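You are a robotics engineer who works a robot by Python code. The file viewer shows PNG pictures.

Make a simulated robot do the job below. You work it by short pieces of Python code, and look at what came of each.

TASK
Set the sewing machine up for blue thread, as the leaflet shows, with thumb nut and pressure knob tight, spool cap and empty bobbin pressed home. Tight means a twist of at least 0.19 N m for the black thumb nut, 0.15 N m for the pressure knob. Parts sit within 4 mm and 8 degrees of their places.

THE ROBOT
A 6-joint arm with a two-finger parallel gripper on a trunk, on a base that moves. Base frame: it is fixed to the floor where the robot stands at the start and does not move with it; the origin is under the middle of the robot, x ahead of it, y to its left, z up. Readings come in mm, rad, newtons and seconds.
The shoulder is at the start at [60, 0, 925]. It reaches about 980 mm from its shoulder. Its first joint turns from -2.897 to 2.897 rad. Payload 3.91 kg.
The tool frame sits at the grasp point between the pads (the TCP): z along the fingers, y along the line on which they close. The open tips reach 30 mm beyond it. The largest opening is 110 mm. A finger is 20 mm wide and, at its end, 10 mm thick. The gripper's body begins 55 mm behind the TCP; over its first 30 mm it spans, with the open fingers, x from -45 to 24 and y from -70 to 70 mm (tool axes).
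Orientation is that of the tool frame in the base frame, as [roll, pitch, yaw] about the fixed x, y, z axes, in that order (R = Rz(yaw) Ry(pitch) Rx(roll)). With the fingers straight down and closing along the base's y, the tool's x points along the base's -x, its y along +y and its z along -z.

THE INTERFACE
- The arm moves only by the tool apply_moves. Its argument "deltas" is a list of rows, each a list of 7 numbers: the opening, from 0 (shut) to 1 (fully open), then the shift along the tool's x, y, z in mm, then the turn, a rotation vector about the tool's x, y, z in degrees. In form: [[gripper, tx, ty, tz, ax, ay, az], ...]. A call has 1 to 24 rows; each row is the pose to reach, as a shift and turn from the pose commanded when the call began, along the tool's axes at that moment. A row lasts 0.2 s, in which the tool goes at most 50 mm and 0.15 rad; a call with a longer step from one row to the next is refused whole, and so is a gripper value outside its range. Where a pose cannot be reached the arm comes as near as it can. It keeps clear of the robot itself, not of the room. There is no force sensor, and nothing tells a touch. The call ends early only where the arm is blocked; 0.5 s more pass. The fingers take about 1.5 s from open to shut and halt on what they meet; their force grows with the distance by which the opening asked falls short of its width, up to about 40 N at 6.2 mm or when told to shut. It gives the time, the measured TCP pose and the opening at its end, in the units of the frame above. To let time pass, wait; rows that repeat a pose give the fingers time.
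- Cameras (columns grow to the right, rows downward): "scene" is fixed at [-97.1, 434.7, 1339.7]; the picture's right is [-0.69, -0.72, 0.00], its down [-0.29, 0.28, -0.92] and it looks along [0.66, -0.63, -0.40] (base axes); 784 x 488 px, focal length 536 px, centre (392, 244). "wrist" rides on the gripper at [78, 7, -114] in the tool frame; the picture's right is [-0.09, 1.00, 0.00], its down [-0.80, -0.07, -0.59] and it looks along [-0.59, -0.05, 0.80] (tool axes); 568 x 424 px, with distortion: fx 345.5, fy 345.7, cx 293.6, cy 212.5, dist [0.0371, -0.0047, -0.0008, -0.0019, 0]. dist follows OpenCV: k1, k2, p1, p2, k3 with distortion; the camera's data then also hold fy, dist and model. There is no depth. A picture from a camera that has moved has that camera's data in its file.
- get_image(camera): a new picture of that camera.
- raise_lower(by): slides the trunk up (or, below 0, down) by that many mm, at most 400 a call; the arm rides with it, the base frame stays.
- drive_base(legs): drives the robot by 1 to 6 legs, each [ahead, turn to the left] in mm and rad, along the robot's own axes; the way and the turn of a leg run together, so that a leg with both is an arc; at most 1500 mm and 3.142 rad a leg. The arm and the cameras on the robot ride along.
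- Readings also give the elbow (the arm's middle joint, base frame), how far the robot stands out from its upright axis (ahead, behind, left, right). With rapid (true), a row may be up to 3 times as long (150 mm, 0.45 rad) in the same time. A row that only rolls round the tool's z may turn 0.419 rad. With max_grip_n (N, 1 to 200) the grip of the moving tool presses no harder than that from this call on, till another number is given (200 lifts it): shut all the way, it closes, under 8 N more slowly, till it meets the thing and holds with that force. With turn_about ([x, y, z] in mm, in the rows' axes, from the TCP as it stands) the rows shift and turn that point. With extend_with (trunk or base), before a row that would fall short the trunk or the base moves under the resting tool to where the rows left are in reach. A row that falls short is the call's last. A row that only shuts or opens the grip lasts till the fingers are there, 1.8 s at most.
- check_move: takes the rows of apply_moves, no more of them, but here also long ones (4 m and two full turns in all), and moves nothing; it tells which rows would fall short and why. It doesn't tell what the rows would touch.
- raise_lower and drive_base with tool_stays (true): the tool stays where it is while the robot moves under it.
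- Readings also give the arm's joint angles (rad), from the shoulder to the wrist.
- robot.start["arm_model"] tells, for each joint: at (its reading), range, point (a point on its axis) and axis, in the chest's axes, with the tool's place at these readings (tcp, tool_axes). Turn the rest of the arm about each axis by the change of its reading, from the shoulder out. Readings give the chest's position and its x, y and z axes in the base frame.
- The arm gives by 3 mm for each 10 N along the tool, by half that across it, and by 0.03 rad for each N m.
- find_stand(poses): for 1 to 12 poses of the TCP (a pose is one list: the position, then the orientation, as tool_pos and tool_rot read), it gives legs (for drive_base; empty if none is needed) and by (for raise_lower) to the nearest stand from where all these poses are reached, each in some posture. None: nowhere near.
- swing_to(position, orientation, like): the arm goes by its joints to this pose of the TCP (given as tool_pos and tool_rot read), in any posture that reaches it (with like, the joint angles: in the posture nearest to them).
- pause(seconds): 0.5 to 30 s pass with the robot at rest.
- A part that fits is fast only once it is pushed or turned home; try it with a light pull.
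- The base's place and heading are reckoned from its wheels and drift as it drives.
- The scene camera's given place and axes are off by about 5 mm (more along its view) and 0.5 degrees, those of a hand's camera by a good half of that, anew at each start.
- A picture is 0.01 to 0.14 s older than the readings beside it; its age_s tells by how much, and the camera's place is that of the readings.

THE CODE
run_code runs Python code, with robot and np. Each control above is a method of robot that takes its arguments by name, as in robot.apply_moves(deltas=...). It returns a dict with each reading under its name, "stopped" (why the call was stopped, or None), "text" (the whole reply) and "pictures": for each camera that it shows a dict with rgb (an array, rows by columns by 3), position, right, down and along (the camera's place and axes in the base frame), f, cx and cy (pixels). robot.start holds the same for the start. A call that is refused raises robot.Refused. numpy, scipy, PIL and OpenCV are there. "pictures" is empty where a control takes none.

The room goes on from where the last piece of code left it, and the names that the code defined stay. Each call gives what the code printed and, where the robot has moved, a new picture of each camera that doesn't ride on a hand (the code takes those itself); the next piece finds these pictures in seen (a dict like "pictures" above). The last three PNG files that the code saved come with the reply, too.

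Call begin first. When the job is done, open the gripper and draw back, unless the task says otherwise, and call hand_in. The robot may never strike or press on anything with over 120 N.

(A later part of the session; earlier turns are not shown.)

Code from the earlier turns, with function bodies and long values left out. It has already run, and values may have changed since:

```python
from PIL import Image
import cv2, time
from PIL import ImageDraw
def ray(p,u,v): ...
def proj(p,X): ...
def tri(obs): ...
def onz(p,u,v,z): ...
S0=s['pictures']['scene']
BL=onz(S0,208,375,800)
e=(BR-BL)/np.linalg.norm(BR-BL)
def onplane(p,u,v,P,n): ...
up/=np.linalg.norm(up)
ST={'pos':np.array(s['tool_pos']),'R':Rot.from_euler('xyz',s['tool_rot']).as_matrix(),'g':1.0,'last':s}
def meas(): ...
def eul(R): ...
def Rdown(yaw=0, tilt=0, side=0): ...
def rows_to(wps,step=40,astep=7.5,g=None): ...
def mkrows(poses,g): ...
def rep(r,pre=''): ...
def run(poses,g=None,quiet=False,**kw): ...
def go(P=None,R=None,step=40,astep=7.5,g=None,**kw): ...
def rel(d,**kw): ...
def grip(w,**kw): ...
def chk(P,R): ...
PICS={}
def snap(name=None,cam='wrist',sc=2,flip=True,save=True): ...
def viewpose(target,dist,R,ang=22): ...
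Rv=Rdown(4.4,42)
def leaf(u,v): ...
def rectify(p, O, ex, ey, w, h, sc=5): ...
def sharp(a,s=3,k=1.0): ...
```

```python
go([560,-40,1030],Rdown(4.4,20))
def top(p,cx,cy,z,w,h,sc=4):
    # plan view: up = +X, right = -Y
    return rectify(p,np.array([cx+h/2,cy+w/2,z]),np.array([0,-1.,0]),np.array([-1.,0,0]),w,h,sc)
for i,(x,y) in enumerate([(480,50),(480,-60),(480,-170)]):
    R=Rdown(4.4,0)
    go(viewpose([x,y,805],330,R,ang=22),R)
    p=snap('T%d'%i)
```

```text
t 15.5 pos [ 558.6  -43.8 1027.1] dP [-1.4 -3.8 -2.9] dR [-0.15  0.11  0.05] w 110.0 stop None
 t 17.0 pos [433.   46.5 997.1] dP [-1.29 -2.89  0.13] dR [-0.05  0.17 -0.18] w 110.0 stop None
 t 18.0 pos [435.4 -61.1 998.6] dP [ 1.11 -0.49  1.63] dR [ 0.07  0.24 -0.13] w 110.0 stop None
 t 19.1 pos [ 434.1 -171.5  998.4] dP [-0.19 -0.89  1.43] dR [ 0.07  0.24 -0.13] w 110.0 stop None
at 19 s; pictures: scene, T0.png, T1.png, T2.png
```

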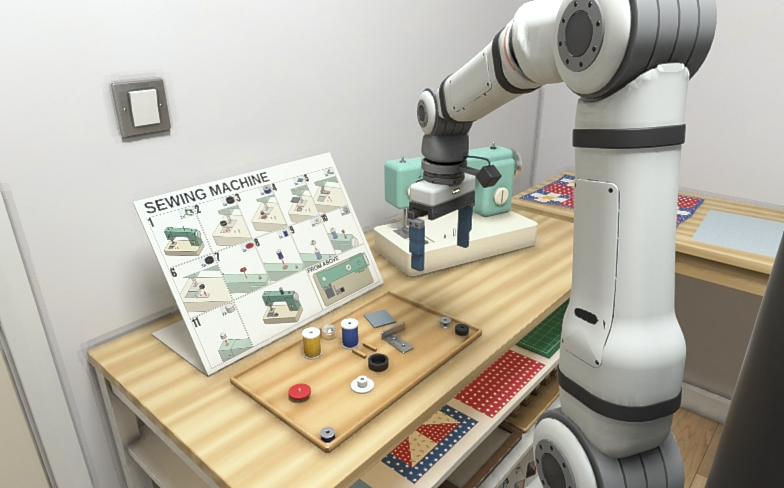

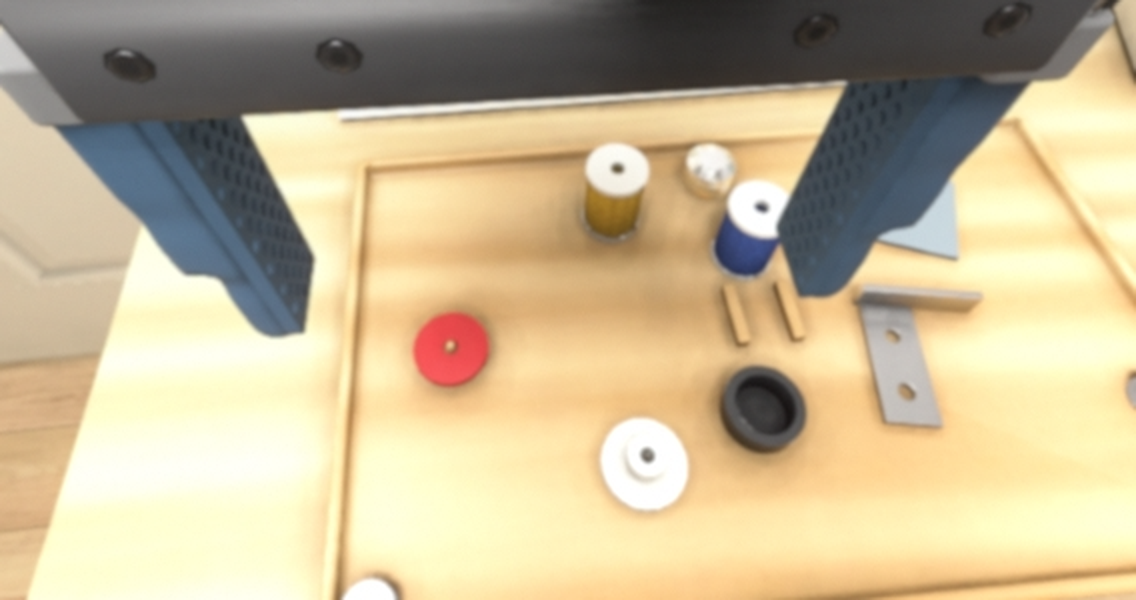

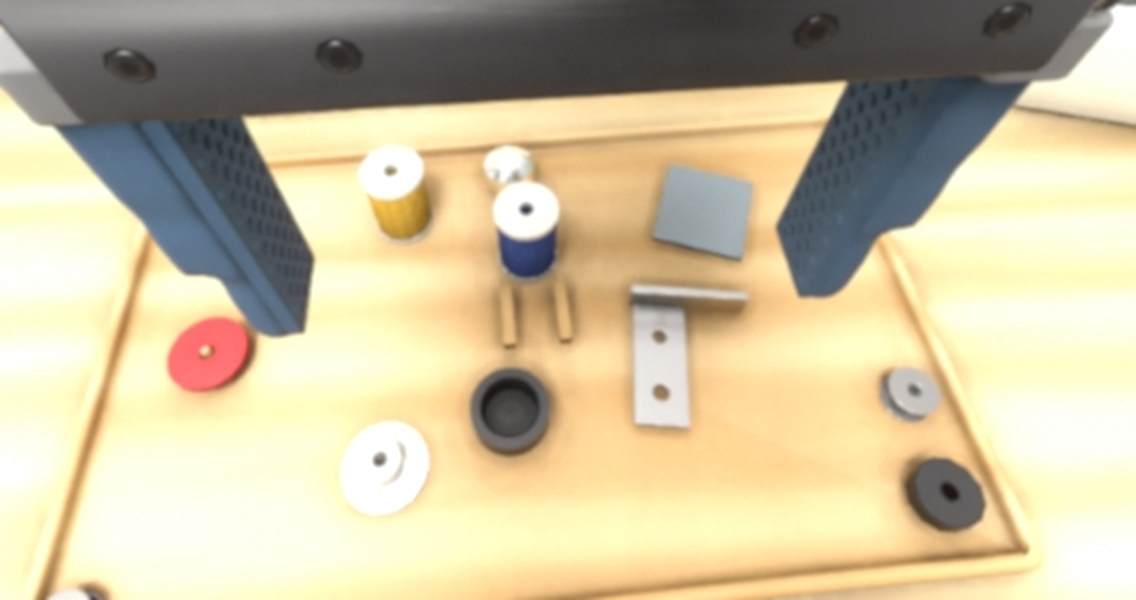

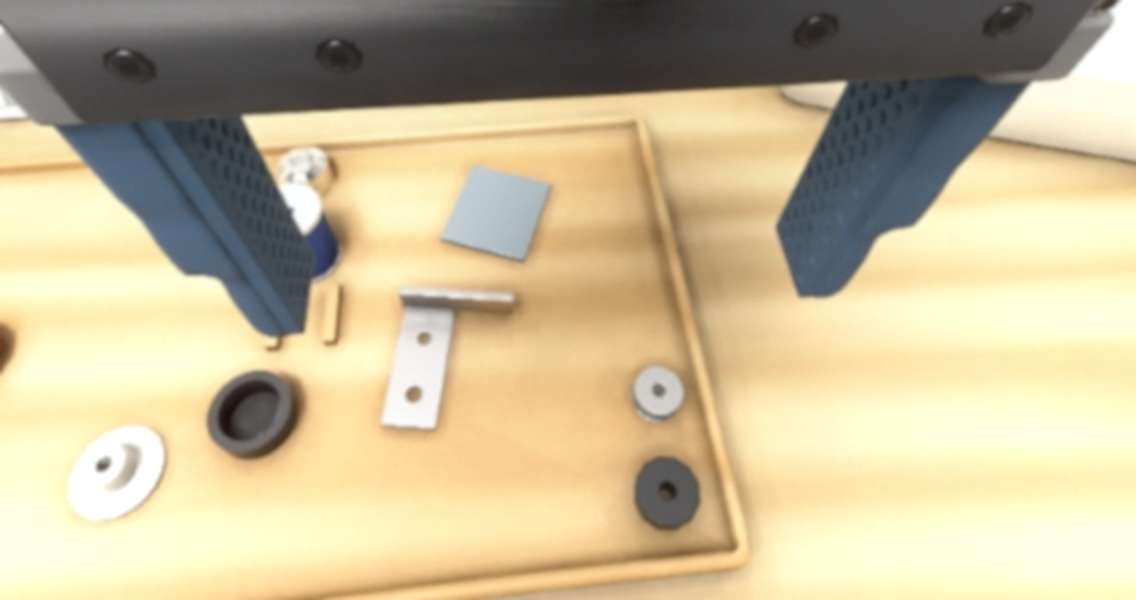

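```python
def wait(t=0.5,quiet=False):
    r=robot.pause(seconds=t);ST['last']=r
    if not quiet: rep(r,'wait')
    return r
wait(0.5);wait(1)
p=robot.get_image(camera='wrist');print(p['text'],p['taken'])
for d in [[2,0,0],[2,0,0],[-2,0,0],[-2,0,0],[0,2,0],[0,-2,0],[0,0,-2],[0,0,-2],[0,0,2],[0,0,2],[0.5,0,0],[0.5,0,0],[0.5,0,0],[0.5,0,0],[0,0,0],[0,0,0]]:
    rel(d)
print(ST['last']['text'])
```

```text
wait t 19.6 pos [ 434.1 -171.1  998.4] dP [-0.19 -0.49  1.43] dR [-0.05  0.23 -0.13] w 110.0 stop None
wait t 20.6 pos [ 434.1 -171.1  998.4] dP [-0.19 -0.49  1.43] dR [-0.05  0.23 -0.13] w 110.0 stop None
taken 
 t 21.3 pos [ 435.8 -169.4  998.1] dP [-0.49  1.21  1.13] dR [-0.05  0.23 -0.13] w 110.0 stop None
 t 21.9 pos [ 438.3 -170.4  996.1] dP [ 0.01  0.21 -0.87] dR [-0.05  0.23 -0.13] w 110.0 stop None
 t 22.4 pos [ 435.2 -170.6  996.9] dP [-1.09  0.01 -0.07] dR [-0.05  0.23 -0.13] w 110.0 stop None
 t 22.9 pos [ 434.  -170.9  997.6] dP [-0.29 -0.29  0.63] dR [-0.05  0.23 -0.13] w 110.0 stop None
 t 23.4 pos [ 433.3 -168.2  997.3] dP [-0.99  0.41  0.33] dR [-0.05  0.23 -0.13] w 110.0 stop None
 t 23.9 pos [ 435.1 -170.1  996.4] dP [ 0.81  0.51 -0.57] dR [-0.05  0.23 -0.13] w 110.0 stop None
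 t 24.5 pos [ 433.1 -171.1  994.9] dP [-1.19 -0.49 -0.07] dR [-0.05  0.23 -0.13] w 110.0 stop None
 t 25.1 pos [ 434.4 -171.5  991.6] dP [ 0.11 -0.89 -1.37] dR [-0.05  0.23 -0.13] w 110.0 stop None
 t 25.6 pos [ 433.6 -171.5  994.8] dP [-0.69 -0.89 -0.17] dR [-0.05  0.23 -0.13] w 110.0 stop None
 t 26.2 pos [ 434.4 -170.6  996.7] dP [ 0.11  0.01 -0.27] dR [-0.05  0.23 -0.13] w 110.0 stop None
 t 26.4 pos [ 434.4 -170.6  996.8] dP [-0.39  0.01 -0.17] dR [-0.05  0.23 -0.13] w 110.0 stop None
 t 26.8 pos [ 435.3 -170.1  995.9] dP [ 0.01  0.51 -1.07] dR [-0.05  0.23 -0.13] w 110.0 stop None
 t 27.5 pos [ 436.  -171.2  996.3] dP [ 0.21 -0.59 -0.67] dR [-0.05  0.23 -0.13] w 110.0 stop None
 t 27.8 pos [ 436.1 -171.2  996.1] dP [-0.19 -0.59 -0.87] dR [-0.05  0.23 -0.13] w 110.0 stop None
 t 28.1 pos [ 436.1 -171.2  996.1] dP [-0.19 -0.59 -0.87] dR [-0.05  0.23 -0.13] w 110.0 stop None
 t 28.4 pos [ 436.1 -171.2  996.1] dP [-0.19 -0.59 -0.87] dR [-0.05  0.23 -0.13] w 110.0 stop None
t: 28.4
tool_pos: [436.1, -171.2, 996.1]
tool_rot: [-3.141, -0.004, -3.067]
width: 110.0
joint angles: [0.426, 0.059, 0.0, 1.943, -0.002, 1.143, -0.501]
elbow: [119.2, -22.9, 1323.0]
joints allow a turn about the tool's z of: [3.491, -2.443]
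trunk travel left (down, up): [-350.0, 260.0]
robot x, y, heading: [-0.1, -3.5, -0.002]
stands out: [490.0, 260.0, 263.0, 263.0]
chest position: [0.8, 0.4, 924.2]
chest axes: [[1.0, 0.0001, -0.0001], [-0.0001, 1.0, 0.0], [0.0001, 0.0, 1.0]]
at 28 s; pictures: scene
```

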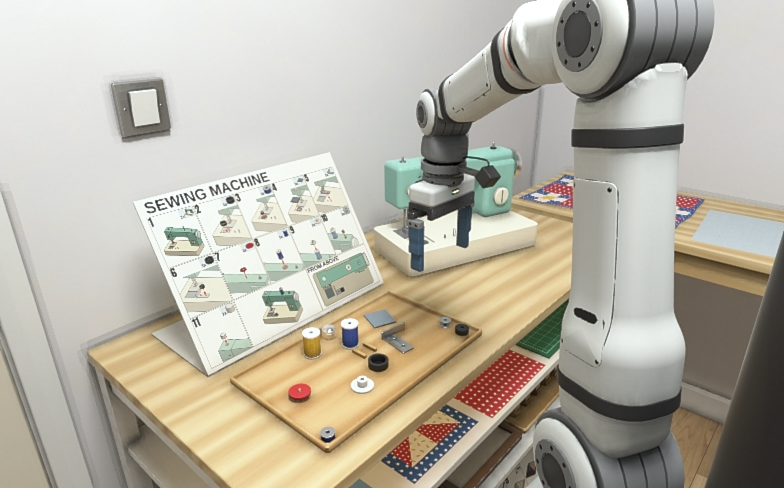

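```python
P0=ST['pos'].copy();log=[]
def blob(p,u,v,r=6,dark=True,it=3):
    g=p['rgb'].astype(float).mean(2) if dark in (True,False) else p['rgb'][...,2].astype(float)
    for _ in range(it):
        x0,y0=int(round(u)),int(round(v));R=int(r)+2
        sub=g[y0-R:y0+R+1,x0-R:x0+R+1]
        yy,xx=np.mgrid[y0-R:y0+R+1,x0-R:x0+R+1]
        d=np.hypot(xx-u,yy-v);m=d<=r
        if dark is False: sub=-sub
        bg=np.median(sub[(d>r-1)&(d<r+1)]);lo=sub[m].min()
        w=np.clip((bg-sub)-(bg-lo)*0.35,0,None)*m
        u,v=(w*xx).sum()/w.sum(),(w*yy).sum()/w.sum()
    return u,v
for d in [[0,0,0],[5,0,0],[-5,0,0],[0,5,0],[0,-5,0],[0,0,5],[0,0,-5],[20,20,0],[-20,-20,0],[1,0,0],[0,1,0]]:
    go(P0+d,quiet=True);r=go(P0,quiet=True);r=wait(0.5,True);p=snap()
    g=cv2.cvtColor(p['rgb'],cv2.COLOR_RGB2GRAY).astype('f4')[10:140,170:400]
    if not log: g0=g
    M=np.eye(2,3,dtype='f4');cv2.findTransformECC(g0,g,M,cv2.MOTION_TRANSLATION,(3,100,1e-6),None,1)
    print(d,meas()[0]-P0,p['position'],M[:,2],r['joint angles'])
    log.append(p)
```

```text
[0, 0, 0] [-0.19 -0.59 -0.87] [ 358.5 -171.3 1111.9] [-0. -0.] [0.426, 0.059, 0.0, 1.943, -0.002, 1.143, -0.501]
[5, 0, 0] [0.21 0.51 1.13] [ 358.2 -169.8 1113.1] [-0.   -0.66] [0.426, 0.059, 0.0, 1.939, -0.002, 1.145, -0.501]
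[-5, 0, 0] [-0.79 -0.19  0.83] [ 358.4 -169.8 1113.4] [-0.03 -1.06] [0.426, 0.059, 0.0, 1.939, -0.002, 1.147, -0.499]
[0, 5, 0] [-1.79  0.71  0.53] [ 357.  -169.2 1111.8] [-0.69  0.71] [0.426, 0.058, 0.0, 1.944, -0.002, 1.145, -0.499]
[0, -5, 0] [-0.79 -1.09 -0.37] [ 358.8 -170.9 1111.2] [ 0.31 -0.15] [0.426, 0.059, 0.0, 1.941, -0.002, 1.143, -0.501]
[0, 0, 5] [ 0.21 -0.99  0.83] [ 359.1 -171.  1111.3] [ 0.34 -0.55] [0.426, 0.061, 0.0, 1.941, -0.002, 1.145, -0.501]
[0, 0, -5] [-1.39 -0.09  0.83] [ 356.7 -170.5 1111.3] [-0.26  0.73] [0.426, 0.058, 0.0, 1.943, -0.002, 1.143, -0.501]
[20, 20, 0] [-1.49 -0.99  0.23] [ 357.6 -169.9 1112.1] [0.42 0.63] [0.428, 0.058, 0.0, 1.941, -0.002, 1.145, -0.503]
[-20, -20, 0] [-1.89 -0.29  0.03] [ 356.8 -168.6 1112.1] [-0.83  1.7 ] [0.426, 0.056, 0.0, 1.946, -0.002, 1.143, -0.499]
[1, 0, 0] [-1.09 -0.39  0.63] [ 358.2 -170.1 1112. ] [-0.15  0.73] [0.426, 0.058, 0.0, 1.944, -0.002, 1.143, -0.501]
[0, 1, 0] [-1.89 -0.19 -0.67] [ 358.2 -170.3 1111.6] [-0.07  0.42] [0.426, 0.058, 0.0, 1.943, -0.002, 1.145, -0.501]
at 46 s; pictures: scene
```

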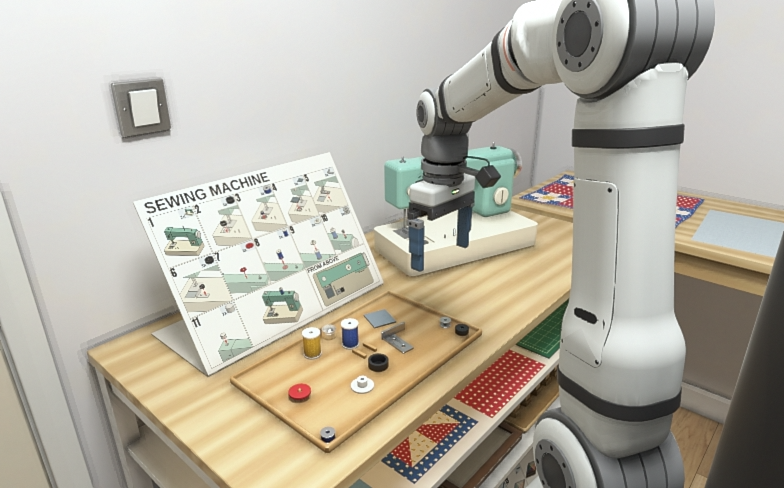

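```python
R=Rdown(-16,35)
go([430,-250,1100],Rdown(-8,15))
go(viewpose([690,-400,860],420,R,ang=20),R);wait();snap('M0')
R=Rdown(-16,40)
go(viewpose([690,-520,1000],420,R,ang=20),R);wait();snap('M1');
```

```text
t 47.4 pos [ 429.9 -251.1 1098.3] dP [-0.1 -1.1 -1.7] dR [-0.04 -0.06 -0.01] w 110.0 stop None
 t 48.4 pos [ 480.2 -334.5 1051.6] dP [-4.9   0.92 -0.66] dR [0.24 0.22 0.16] w 110.0 stop None
wait t 48.9 pos [ 480.4 -334.7 1051.4] dP [-4.7   0.72 -0.86] dR [0.12 0.14 0.09] w 110.0 stop None
 t 50.3 pos [ 468.3 -448.7 1173.6] dP [-1.48  2.33  0.79] dR [0.11 0.28 0.29] w 110.0 stop None
wait t 50.8 pos [ 468.5 -448.6 1173.1] dP [-1.28  2.43  0.29] dR [0.09 0.22 0.29] w 110.0 stop None
at 51 s; pictures: scene, M0.png, M1.png
```

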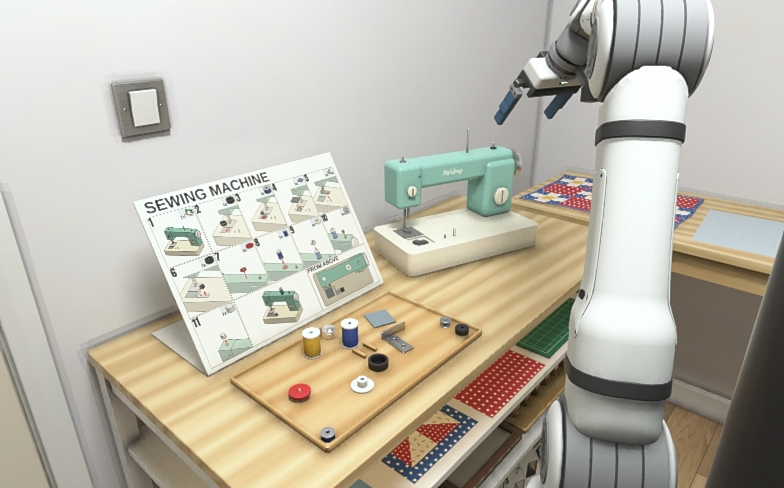

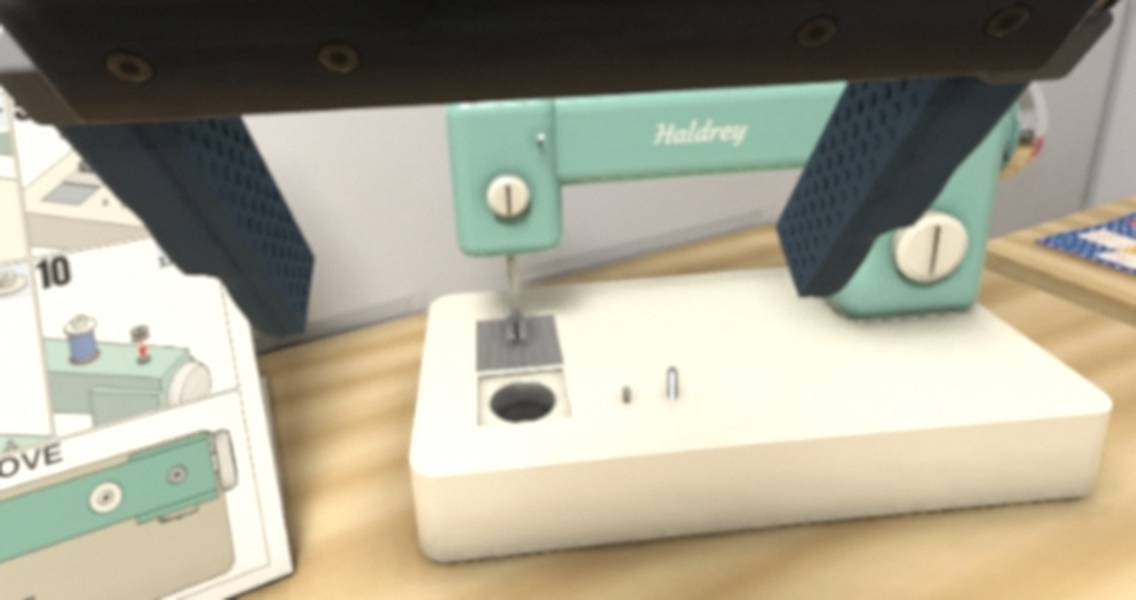

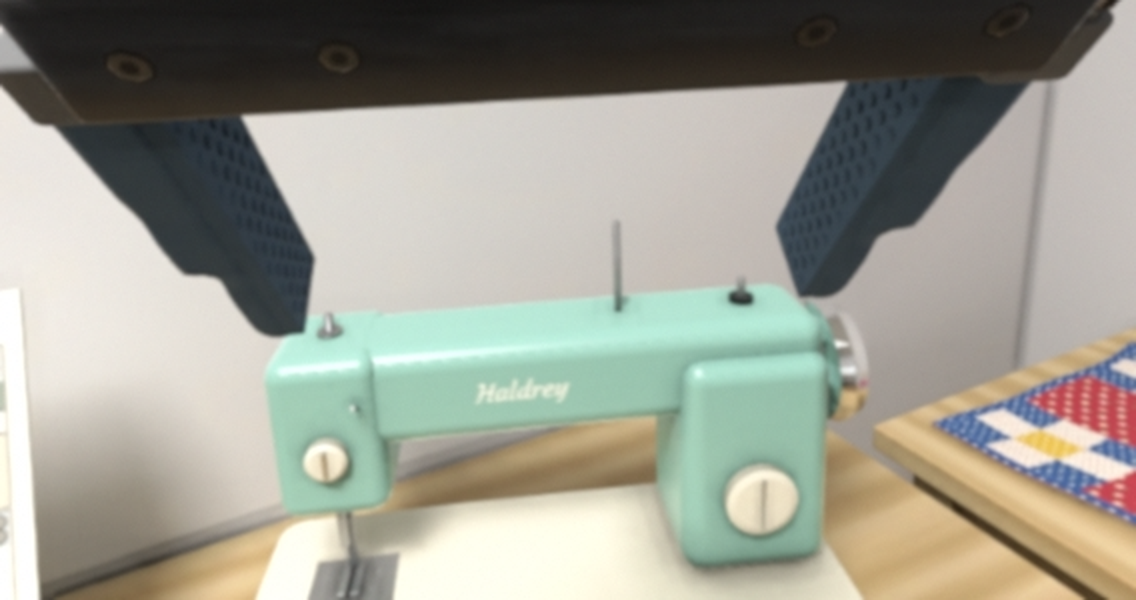

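```python
def D(name,U,V): return (PICS[name],(1135-U)/2-0.25,(599-V)/2-0.25)
def Sx(U,V): return (S0,360+U/6-0.42,110+V/6-0.42)
F={}
F['well']=tri([D('M0',522,401),Sx(362,793)])
F['pin']=tri([D('M0',627,402),Sx(510,768)])
F['stud']=tri([D('M0',673,398),Sx(567,753)])
F['studtop']=tri([D('M0',672,368),Sx(567,710)])
F['spooltop']=tri([D('M1',616,221),Sx(651,105)])
F['spoolbase']=tri([D('M1',618,309),Sx(643,254)])
F['windtop']=tri([D('M1',741,279),Sx(802,192)])
F['knobtop']=tri([D('M1',329,314),Sx(257,281)])
F['dial']=tri([D('M1',325,465),D('M0',508,198),Sx(316,492)])
F['bigdial']=tri([D('M1',764,503),D('M0',935,250),Sx(853,517)])
for k,v in F.items():print(k,v)
def pose(P,R): return [float(a) for a in P]+eul(R)
poses=[pose([370,100,840],Rdown(0)),pose([560,-50,835],Rdown(0)),pose([410,-220,835],Rdown(0)),pose([660,-380,890],Rdown(-16)),pose([670,-570,1180],Rdown(-16)),pose([660,-640,1120],Rdown(-16)),pose([740,-400,1120],Rdown(-16))]
r=robot.find_stand(poses=poses);print(r['text'])
```

```text
well (array([ 660.54, -375.92,  862.67]), [3.3, 1.5])
pin (array([ 629.85, -423.77,  868.34]), [3.9, 1.7])
stud (array([ 620.25, -445.22,  871.03]), [3.9, 1.6])
studtop (array([ 620.47, -444.52,  888.85]), [3.9, 1.6])
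spooltop (array([ 687.76, -563.63, 1087.48]), [0.5, 0.3])
spoolbase (array([ 689.58, -564.51, 1029.93]), [2.3, 1.1])
windtop (array([ 661.79, -630.08, 1048.  ]), [1.5, 0.7])
knobtop (array([ 743.69, -402.41, 1038.05]), [2.4, 1.3])
dial (array([ 700.88, -389.08,  967.92]), [4.2, 2.3, 1.6])
bigdial (array([ 629.9 , -625.59,  918.94]), [5.3, 6.0, 3.3])
legs: [[0.0, -1.374], [382.4, 0.0], [0.0, 1.374]]
by: 200.0
at 51 s; pictures: scene
```

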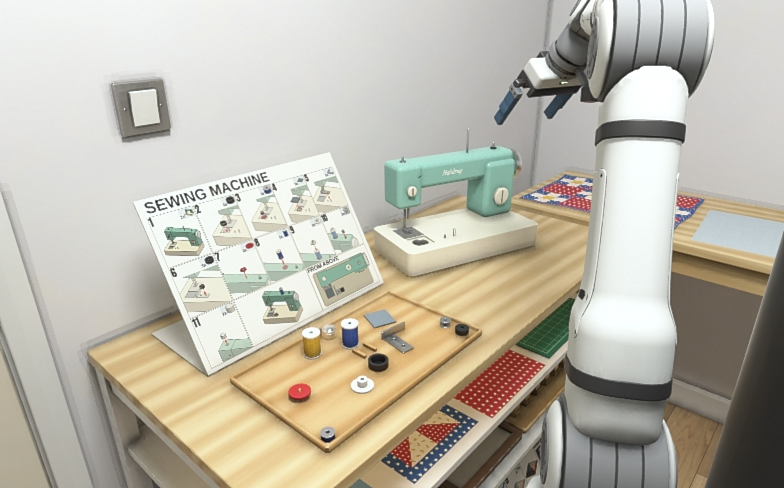

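```python
R=Rdown(-90,0)
go([330,-420,1190],Rdown(-30,10))
go([130,-430,1190],R);wait();snap('F0')
go([130,-430,1190],Rdown(-90,-25));wait();snap('F1')
go([130,-430,1190],Rdown(-90,30));wait();snap('F2');
```

```text
t 52.2 pos [ 330.1 -420.6 1190. ] dP [ 0.1 -0.6  0. ] dR [-0.11  0.1  -0.2 ] w 110.0 stop None
 t 54.5 pos [ 129.5 -429.1 1188.7] dP [-0.5  0.9 -1.3] dR [ 0.17  0.21 -0.33] w 110.0 stop None
wait t 55.0 pos [ 129.6 -429.1 1188.7] dP [-0.4  0.9 -1.3] dR [ 0.17  0.32 -0.22] w 110.0 stop None
!! t: 56.0
tool_pos: [131.1, -429.5, 1189.7]
tool_rot: [-3.14, -0.326, 1.57]
width: 110.0
joint angles: [1.429, 0.255, 0.0, 1.197, 0.049, 2.012, 0.159]
elbow: [77.8, -136.1, 1300.1]
out of reach, approached as far as the arm can: row 4 (row 4: joint 5 at its end (1 is at the shoulder); short by 1.0 mm and 0.105 rad)
joints allow a turn about the tool's z of: [2.793, -3.142]
trunk travel left (down, up): [-350.0, 260.0]
robot x, y, heading: [-0.1, -3.5, -0.002]
stands out: [260.0, 260.0, 263.0, 550.0]
chest position: [0.7, 0.5, 924.3]
chest axes: [[1.0, 0.0001, 0.0], [-0.0001, 1.0, -0.0001], [0.0, 0.0001, 1.0]]
 t 56.0 pos [ 131.1 -429.5 1189.7] dP [ 1.1  0.5 -0.3] dR [-6.32  0.09 -0.01] w 110.0 stop None
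wait t 56.5 pos [ 131.1 -429.7 1189.5] dP [ 0.  -0.2 -0.2] dR [-0.06 -0.05 -0.19] w 110.0 stop None
 t 58.3 pos [ 128.6 -431.1 1190.4] dP [-1.4 -1.1  0.4] dR [ 0.03 -0.13  0.14] w 110.0 stop None
wait t 58.8 pos [ 128.4 -430.7 1190.7] dP [-1.6 -0.7  0.7] dR [ 0.03 -0.13  0.03] w 110.0 stop None
at 59 s; pictures: scene, F0.png, F1.png, F2.png
```

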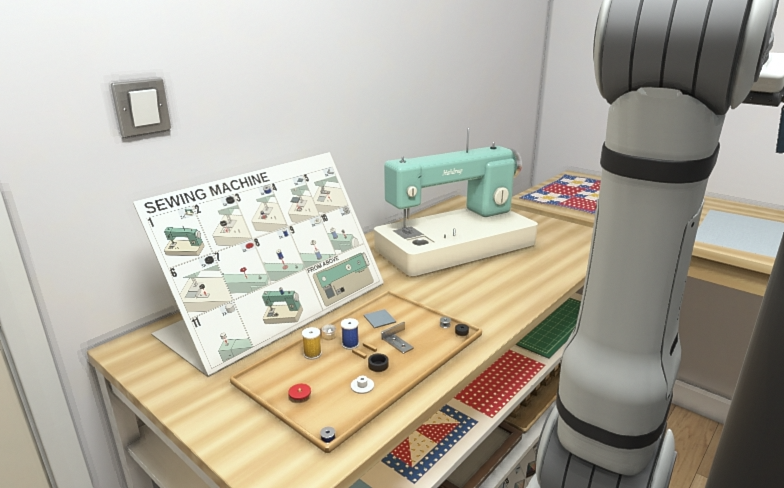

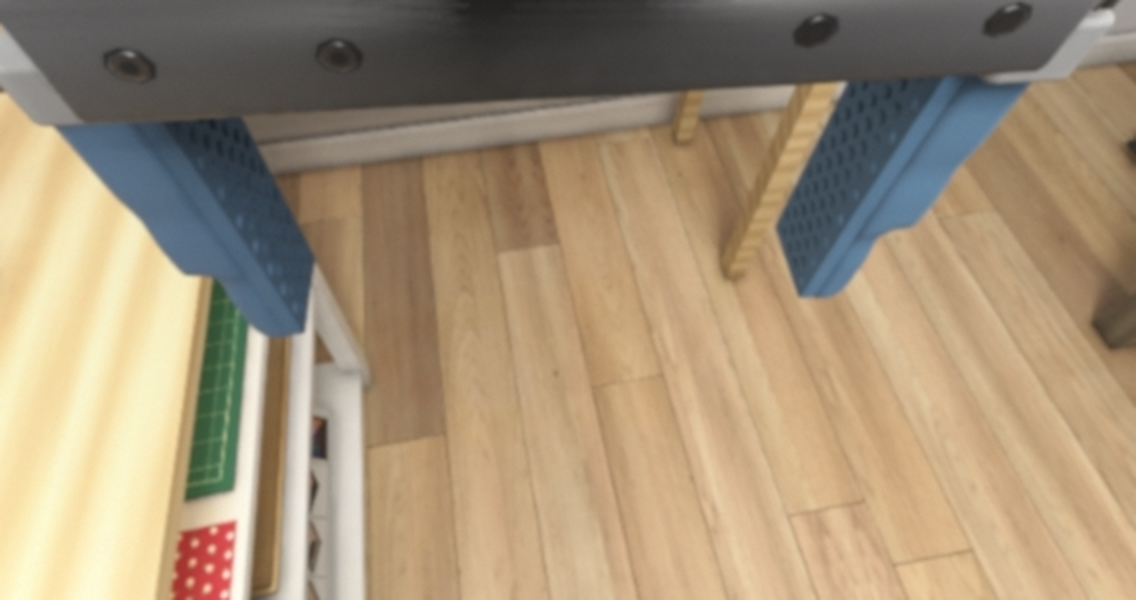

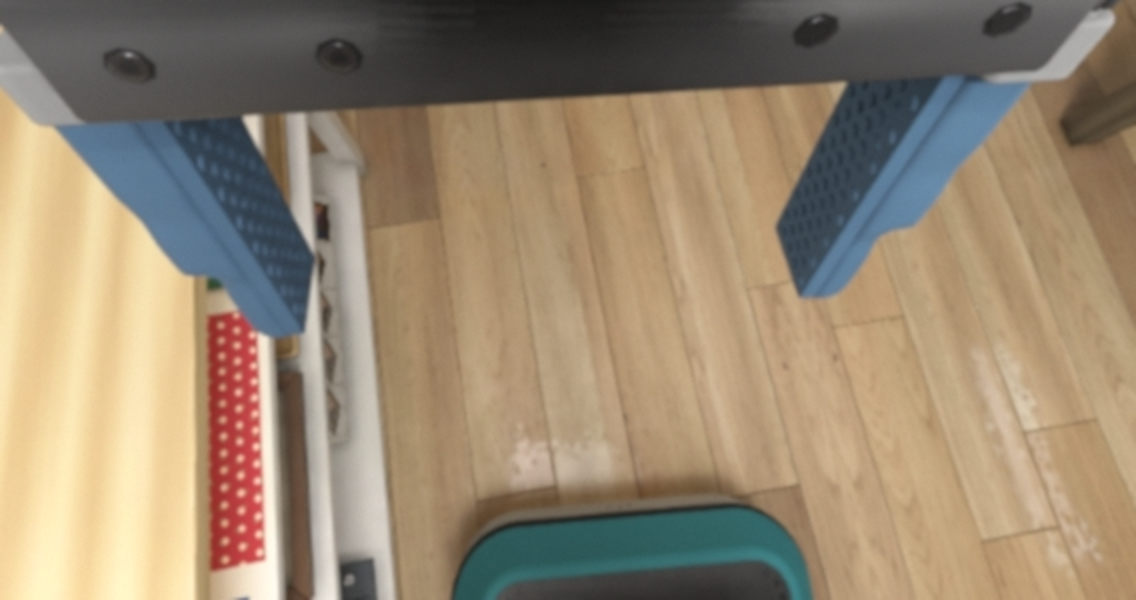

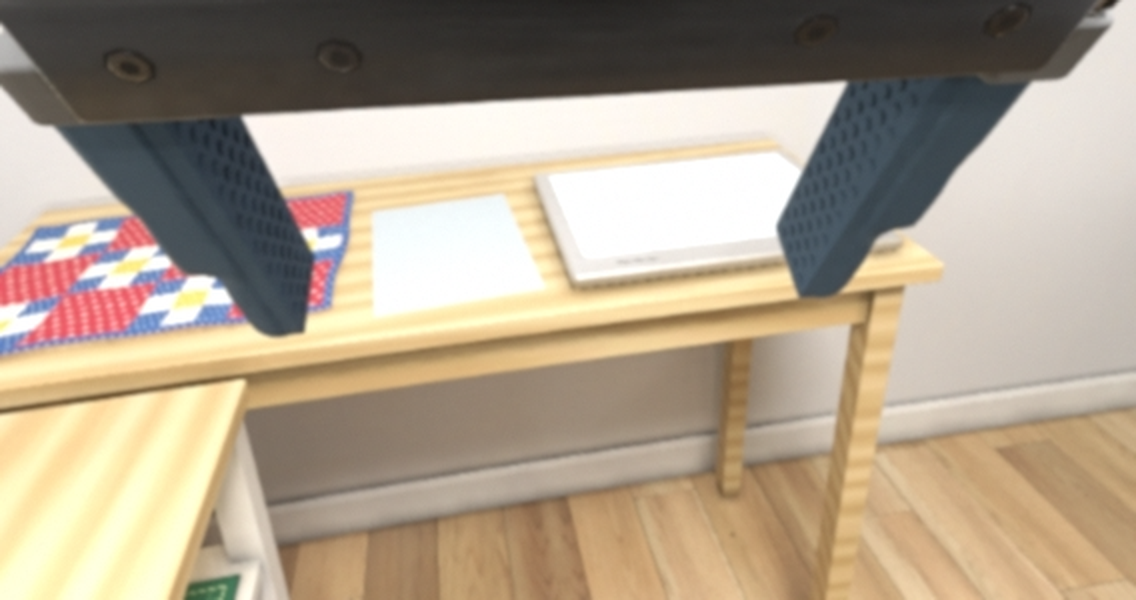

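```python
for n,a,z in [('shelf foot',('F1',365,170),0),('shelf low edge',('F1',397,590),80),('shelf low edge',('F1',370,250),80),('table edge',('F1',197,590),800),('table edge',('F1',195,290),800),('desk leg',('F0',735,278),0),('table corner',('F2',245,381),800),('desk front',('F2',942,268),800),('desk front',('F2',10,392),800)]:
    print(n,onz(*D(*a),z))
for z in (150,250):
  for U,V in [(455,595),(470,545),(510,515),(600,503),(720,495),(770,512),(800,550),(810,595)]:
    X=onz(*D('F1',U,V),z);print(z,X,np.hypot(*X[:2]))
```

```text
shelf foot [ 425.86 -848.92    0.  ]
shelf low edge [ 359.08 -128.11   80.  ]
shelf low edge [ 399.97 -668.04   80.  ]
table edge [ 358.92 -294.05  800.  ]
table edge [ 375.58 -488.81  800.  ]
desk leg [ -324.71 -1004.66     0.  ]
table corner [ 413.09 -879.1   800.  ]
desk front [-359.82 -979.53  800.  ]
desk front [ 643.02 -896.51  800.  ]
150 [ 262.29 -128.58  150.  ] 292.1145721116513
150 [ 237.31 -191.05  150.  ] 304.6547880357274
150 [ 174.74 -225.76  150.  ] 285.4886692665688
150 [  35.81 -230.23  150.  ] 232.99937862128948
150 [-150.71 -226.12  150.  ] 271.74224403759024
150 [-223.4  -196.87  150.  ] 297.7653837963426
150 [-258.58 -142.78  150.  ] 295.3865071818884
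150 [-260.95  -84.01  150.  ] 274.1401789387328
250 [ 251.67 -151.05  250.  ] 293.51974491466996
250 [ 228.81 -208.2   250.  ] 309.3550109753063
250 [ 171.58 -239.95  250.  ] 294.98453734482644
250 [  44.48 -244.04  250.  ] 248.060281393798
250 [-126.14 -240.28  250.  ] 271.37942495907055
250 [-192.64 -213.52  250.  ] 287.5784212586375
250 [-224.83 -164.04  250.  ] 278.31318866432133
250 [-226.99 -110.28  250.  ] 252.363489532947
at 59 s; pictures: none, as the robot has not moved
```

```python
go([250,-330,1200],Rdown(-45,10));go([380,-60,1200],Rdown(0,0))
r=robot.raise_lower(by=180);print(r['text'])
r=robot.drive_base(legs=[[-30,0],[0,-1.485],[370,0]]);print(r['text'])
```

```text
t 60.8 pos [ 251.3 -332.7 1200.2] dP [ 1.3 -2.7  0.2] dR [ 0.08  0.05 -0.12] w 110.0 stop None
 t 63.0 pos [ 377.8  -60.3 1196.5] dP [-2.2 -0.3 -3.5] dR [-0.15  0.11 -0.09] w 110.0 stop None
t: 65.7
tool_pos: [378.3, -60.7, 1376.0]
tool_rot: [-3.141, 0.0, 3.14]
width: 110.0
joint angles: [0.188, -0.194, 0.0, 1.649, 0.0, 1.684, -0.187]
elbow: [21.0, 9.5, 1503.2]
trunk travel left (down, up): [-530.0, 80.0]
robot x, y, heading: [-0.1, -3.5, -0.002]
stands out: [423.0, 260.0, 263.0, 263.0]
chest position: [0.6, 0.2, 1102.8]
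chest axes: [[1.0, 0.0001, -0.0001], [-0.0001, 1.0, -0.0001], [0.0001, 0.0001, 1.0]]
t: 72.8
tool_pos: [-39.9, -756.4, 1376.6]
tool_rot: [-3.141, 0.002, 1.641]
width: 110.0
joint angles: [0.188, -0.194, 0.0, 1.648, 0.0, 1.686, -0.187]
elbow: [3.0, -392.0, 1502.9]
trunk travel left (down, up): [-527.0, 83.0]
robot x, y, heading: [-7.7, -370.5, -1.497]
stands out: [423.0, 260.0, 263.0, 263.0]
chest position: [-5.9, -374.5, 1102.2]
chest axes: [[0.0719, -0.9974, -0.0005], [0.9974, 0.0719, 0.0], [0.0001, -0.0005, 1.0]]
at 73 s; pictures: scene
```

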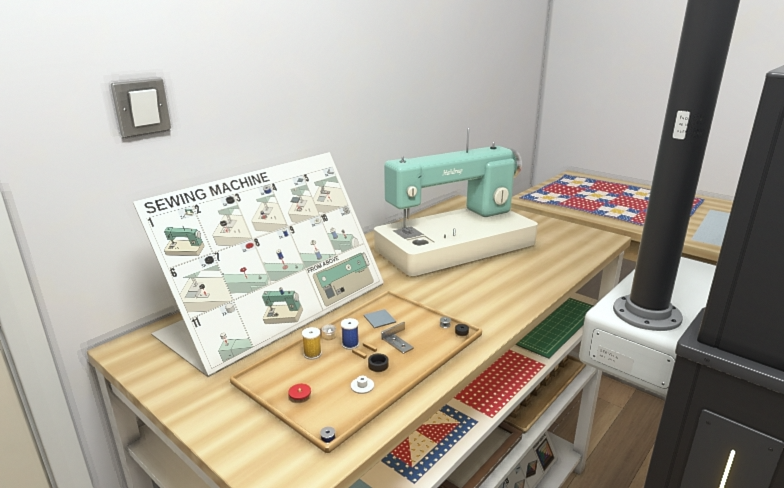

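```python
r=robot.drive_base(legs=[[0,1.57],[65,0]]);print(r['text'])
ST['last']=r;r=wait(1);ST['pos'],ST['R']=meas()
```

```text
t: 77.8
tool_pos: [440.9, -389.2, 1378.8]
tool_rot: [-3.141, 0.0, -3.039]
width: 110.0
joint angles: [0.187, -0.192, 0.0, 1.646, -0.002, 1.689, -0.187]
elbow: [79.9, -359.7, 1502.0]
trunk travel left (down, up): [-527.0, 83.0]
robot x, y, heading: [60.7, -367.5, 0.104]
stands out: [422.0, 260.0, 263.0, 263.0]
chest position: [58.4, -367.2, 1101.7]
chest axes: [[0.9947, 0.1026, 0.001], [-0.1026, 0.9947, 0.0], [-0.001, -0.0001, 1.0]]
wait t 78.8 pos [ 440.8 -389.2 1377. ] dP [  60.8 -329.2  177. ] dR [0.03 0.06 5.88] w 110.0 stop None
at 79 s; pictures: scene
```

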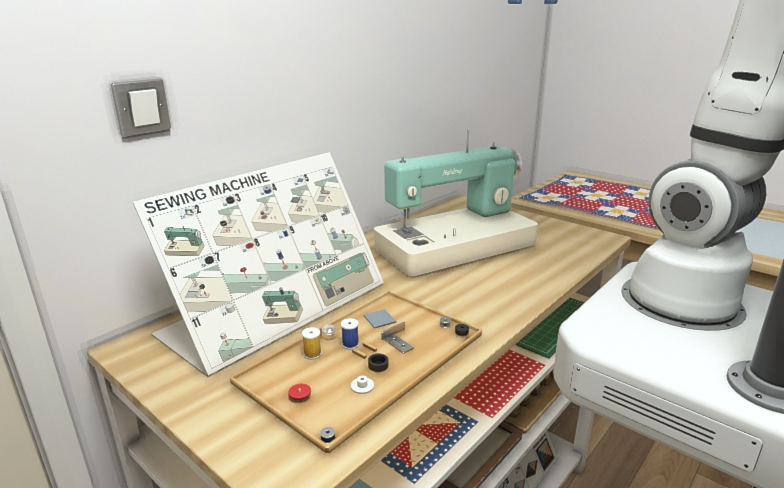

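```python
def swing(P,R,like=None):
    kw={} if like is None else {'like':like}
    r=robot.swing_to(position=[float(a) for a in P],orientation=eul(R),**kw)
    ST['last']=r;ST['pos']=np.array(P,float);ST['R']=R;rep(r,'swing');return r
r=swing([440,-200,1150],Rdown(5,0),like=ST['last']['joint angles']);print(r['text'])
R=Rdown(4.4,0)
go(viewpose([480,-100,805],300,R,ang=20),R);wait();snap('C0');print(ST['last']['text'])
```

```text
swing t 80.6 pos [ 438.9 -198.7 1150.6] dP [-1.1  1.3  0.6] dR [-0.08 -0.12  0.13] w 110.0 stop None
t: 80.6
tool_pos: [438.9, -198.7, 1150.6]
tool_rot: [-3.14, 0.002, -3.052]
width: 110.0
joint angles: [-0.365, -0.052, 0.0, 2.135, -0.002, 1.056, 0.377]
elbow: [135.0, -352.9, 1504.4]
trunk travel left (down, up): [-527.0, 83.0]
robot x, y, heading: [60.7, -367.5, 0.104]
stands out: [448.0, 260.0, 263.0, 263.0]
chest position: [60.2, -366.3, 1103.1]
chest axes: [[0.9948, 0.1022, 0.0], [-0.1022, 0.9948, 0.0], [0.0, 0.0, 1.0]]
 t 82.4 pos [453.3 -98.5 972.3] dP [-2.01  1.39 -0.61] dR [-0.26 -0.08 -0.24] w 110.0 stop None
wait t 82.9 pos [453.5 -98.7 972.5] dP [-1.81  1.19 -0.41] dR [-0.14 -0.07 -0.24] w 110.0 stop None
t: 82.9
tool_pos: [453.5, -98.7, 972.5]
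tool_rot: [-3.139, 0.001, -3.069]
width: 110.0
joint angles: [-0.564, 0.377, 0.0, 2.157, -0.007, 0.609, 0.599]
elbow: [263.6, -247.3, 1459.4]
trunk travel left (down, up): [-527.0, 83.0]
robot x, y, heading: [60.8, -367.5, 0.104]
stands out: [479.0, 260.0, 297.0, 263.0]
chest position: [60.4, -366.3, 1103.1]
chest axes: [[0.9948, 0.1022, -0.0001], [-0.1022, 0.9948, 0.0], [0.0001, 0.0, 1.0]]
at 83 s; pictures: scene, C0.png
```

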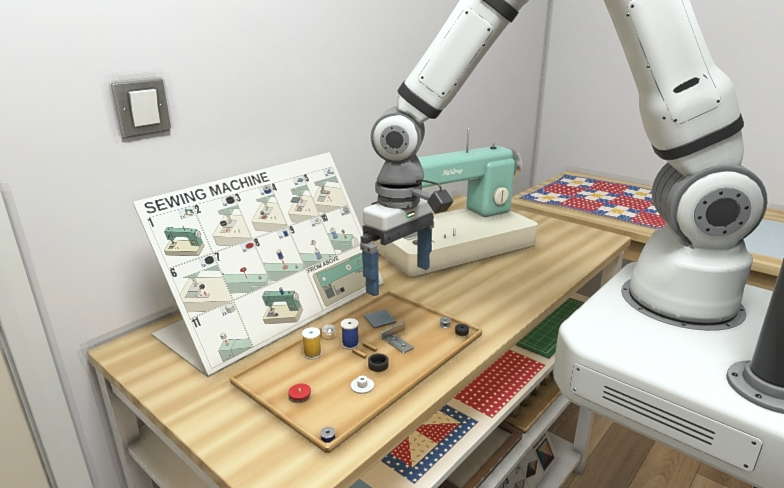

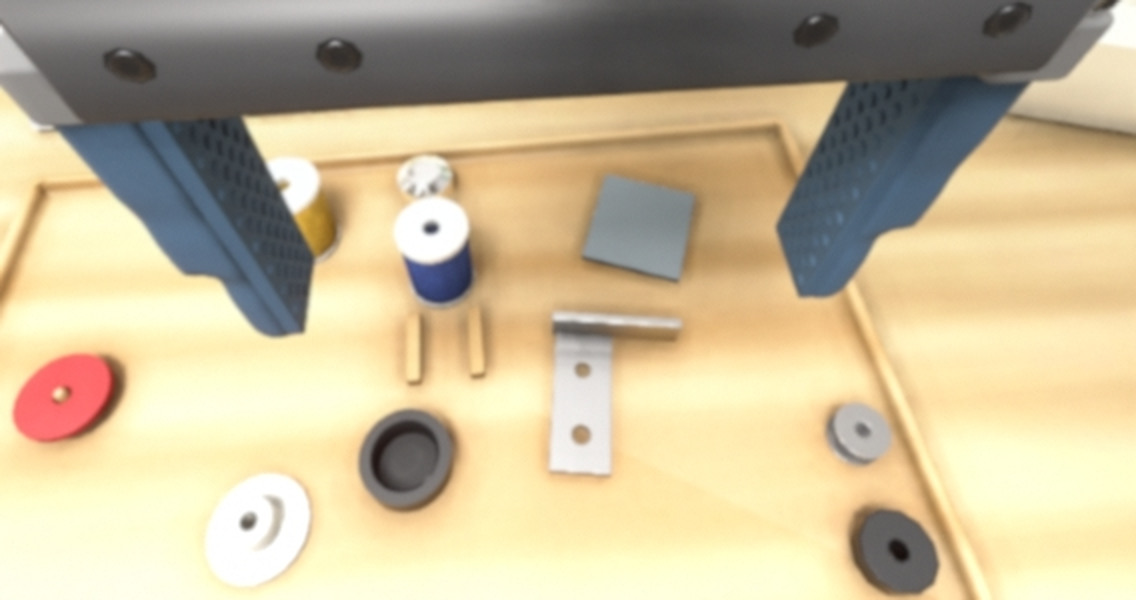

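```python
CAL=['C0']
def pic(name,**kw):
    wait(0.5,True);p=snap(name,**kw);p['cmd']=(ST['pos'].copy(),ST['R'].copy());p['q']=ST['last']['joint angles'];return p
PICS['C0']['cmd']=(ST['pos'].copy(),ST['R'].copy())
views=[(4,0,240,480,-60),(-40,0,260,470,-50),(-85,0,260,470,-50),(-85,15,300,480,-60),(-40,20,280,480,-60),(0,25,280,480,-60),(0,-15,290,480,-50),(45,0,260,470,-50),(45,20,290,470,-60),(90,0,260,470,-50),(90,20,300,480,-60),(135,0,280,470,-60),(170,0,280,480,-50),(90,-12,300,480,-50),(10,0,380,470,-40)]
for i,(yw,tl,d,x,y) in enumerate(views):
    R=Rdown(yw,tl);P=viewpose([x,y,815],d,R,ang=19)
    assert P[2]>915
    r=go(P,R,quiet=True)
    n='C%d'%(i+1);pic(n,save=False);CAL.append(n);rep(ST['last'])
def sheet(names,fn,cols=3,marks=None):
    rows=(len(names)+cols-1)//cols
    S=Image.new('RGB',(568*cols,260*rows))
    for i,n in enumerate(names):
        im=Image.fromarray(PICS[n]['rgb'][:260].copy());d=ImageDraw.Draw(im)
        if marks:
            for (u,v) in marks.get(n,[]): d.ellipse((u-1,v-1,u+1,v+1),outline=(0,255,0))
        d.text((3,3),n,fill=(255,0,0))
        S.paste(im,(568*(i%cols),260*(i//cols)))
    S.save(fn)
sheet(CAL[1:],'a.png')
```

```text
t 84.3 pos [479.9 -58.6 927.1] dP [ 0.05  1.21 -0.82] dR [-0.14 -0.07  0.16] w 110.0 stop None
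 t 86.3 pos [467.3 -44.8 946. ] dP [ 1.88  0.31 -0.83] dR [-0.31 -0.04 -0.08] w 110.0 stop None
 t 88.4 pos [471.2 -43.8 945.8] dP [ 0.98 -0.49 -1.03] dR [-0.07  0.2  -0.12] w 110.0 stop None
 t 89.8 pos [475.7   2.9 974.2] dP [-0.81  0.05  0.42] dR [ 0.24 -0.23 -0.11] w 110.0 stop None
 t 92.0 pos [431.8 -18.1 952.8] dP [-0.13 -0.26  0.65] dR [ 0.08 -0.29 -0.17] w 110.0 stop None
 t 94.0 pos [404.7 -60.8 946.5] dP [ 0.33 -2.2   0.44] dR [-0.13 -0.04 -0.03] w 110.0 stop None
 t 96.2 pos [505.8 -48.6 973.4] dP [ 0.19 -0.3  -0.59] dR [ 0.14 -0.1  -0.07] w 110.0 stop None
 t 98.4 pos [464.6 -53.1 945.8] dP [-0.13  1.03 -1.03] dR [-0.06  0.11 -0.16] w 110.0 stop None
 t 100.1 pos [ 420.  -107.   959.6] dP [ 0.85  1.45 -0.32] dR [-0.14 -0.13 -0.12] w 110.0 stop None
 t 102.5 pos [467.2 -58.2 945.6] dP [-2.   -1.55 -1.23] dR [-0.17  0.03  0.1 ] w 110.0 stop None
 t 104.2 pos [ 477.2 -136.2  966.6] dP [-0.8   0.31 -1.1 ] dR [-0.    0.03  0.06] w 110.0 stop None
 t 106.5 pos [479.6 -69.8 966.9] dP [1.29 0.49 1.15] dR [-0.1  -0.23 -0.09] w 110.0 stop None
 t 108.4 pos [493.2 -53.2 965.3] dP [ 0.48  0.46 -0.45] dR [-0.12 -0.15 -0.03] w 110.0 stop None
 t 111.4 pos [478.2 -33.9 985.2] dP [0.2  0.07 0.16] dR [-0.03  0.15  0.01] w 110.0 stop None
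 t 114.7 pos [ 424.1  -42.6 1060.6] dP [-0.11  1.01  0.3 ] dR [-0.27  0.01  0.12] w 110.0 stop None
at 115 s; pictures: scene, a.png
```

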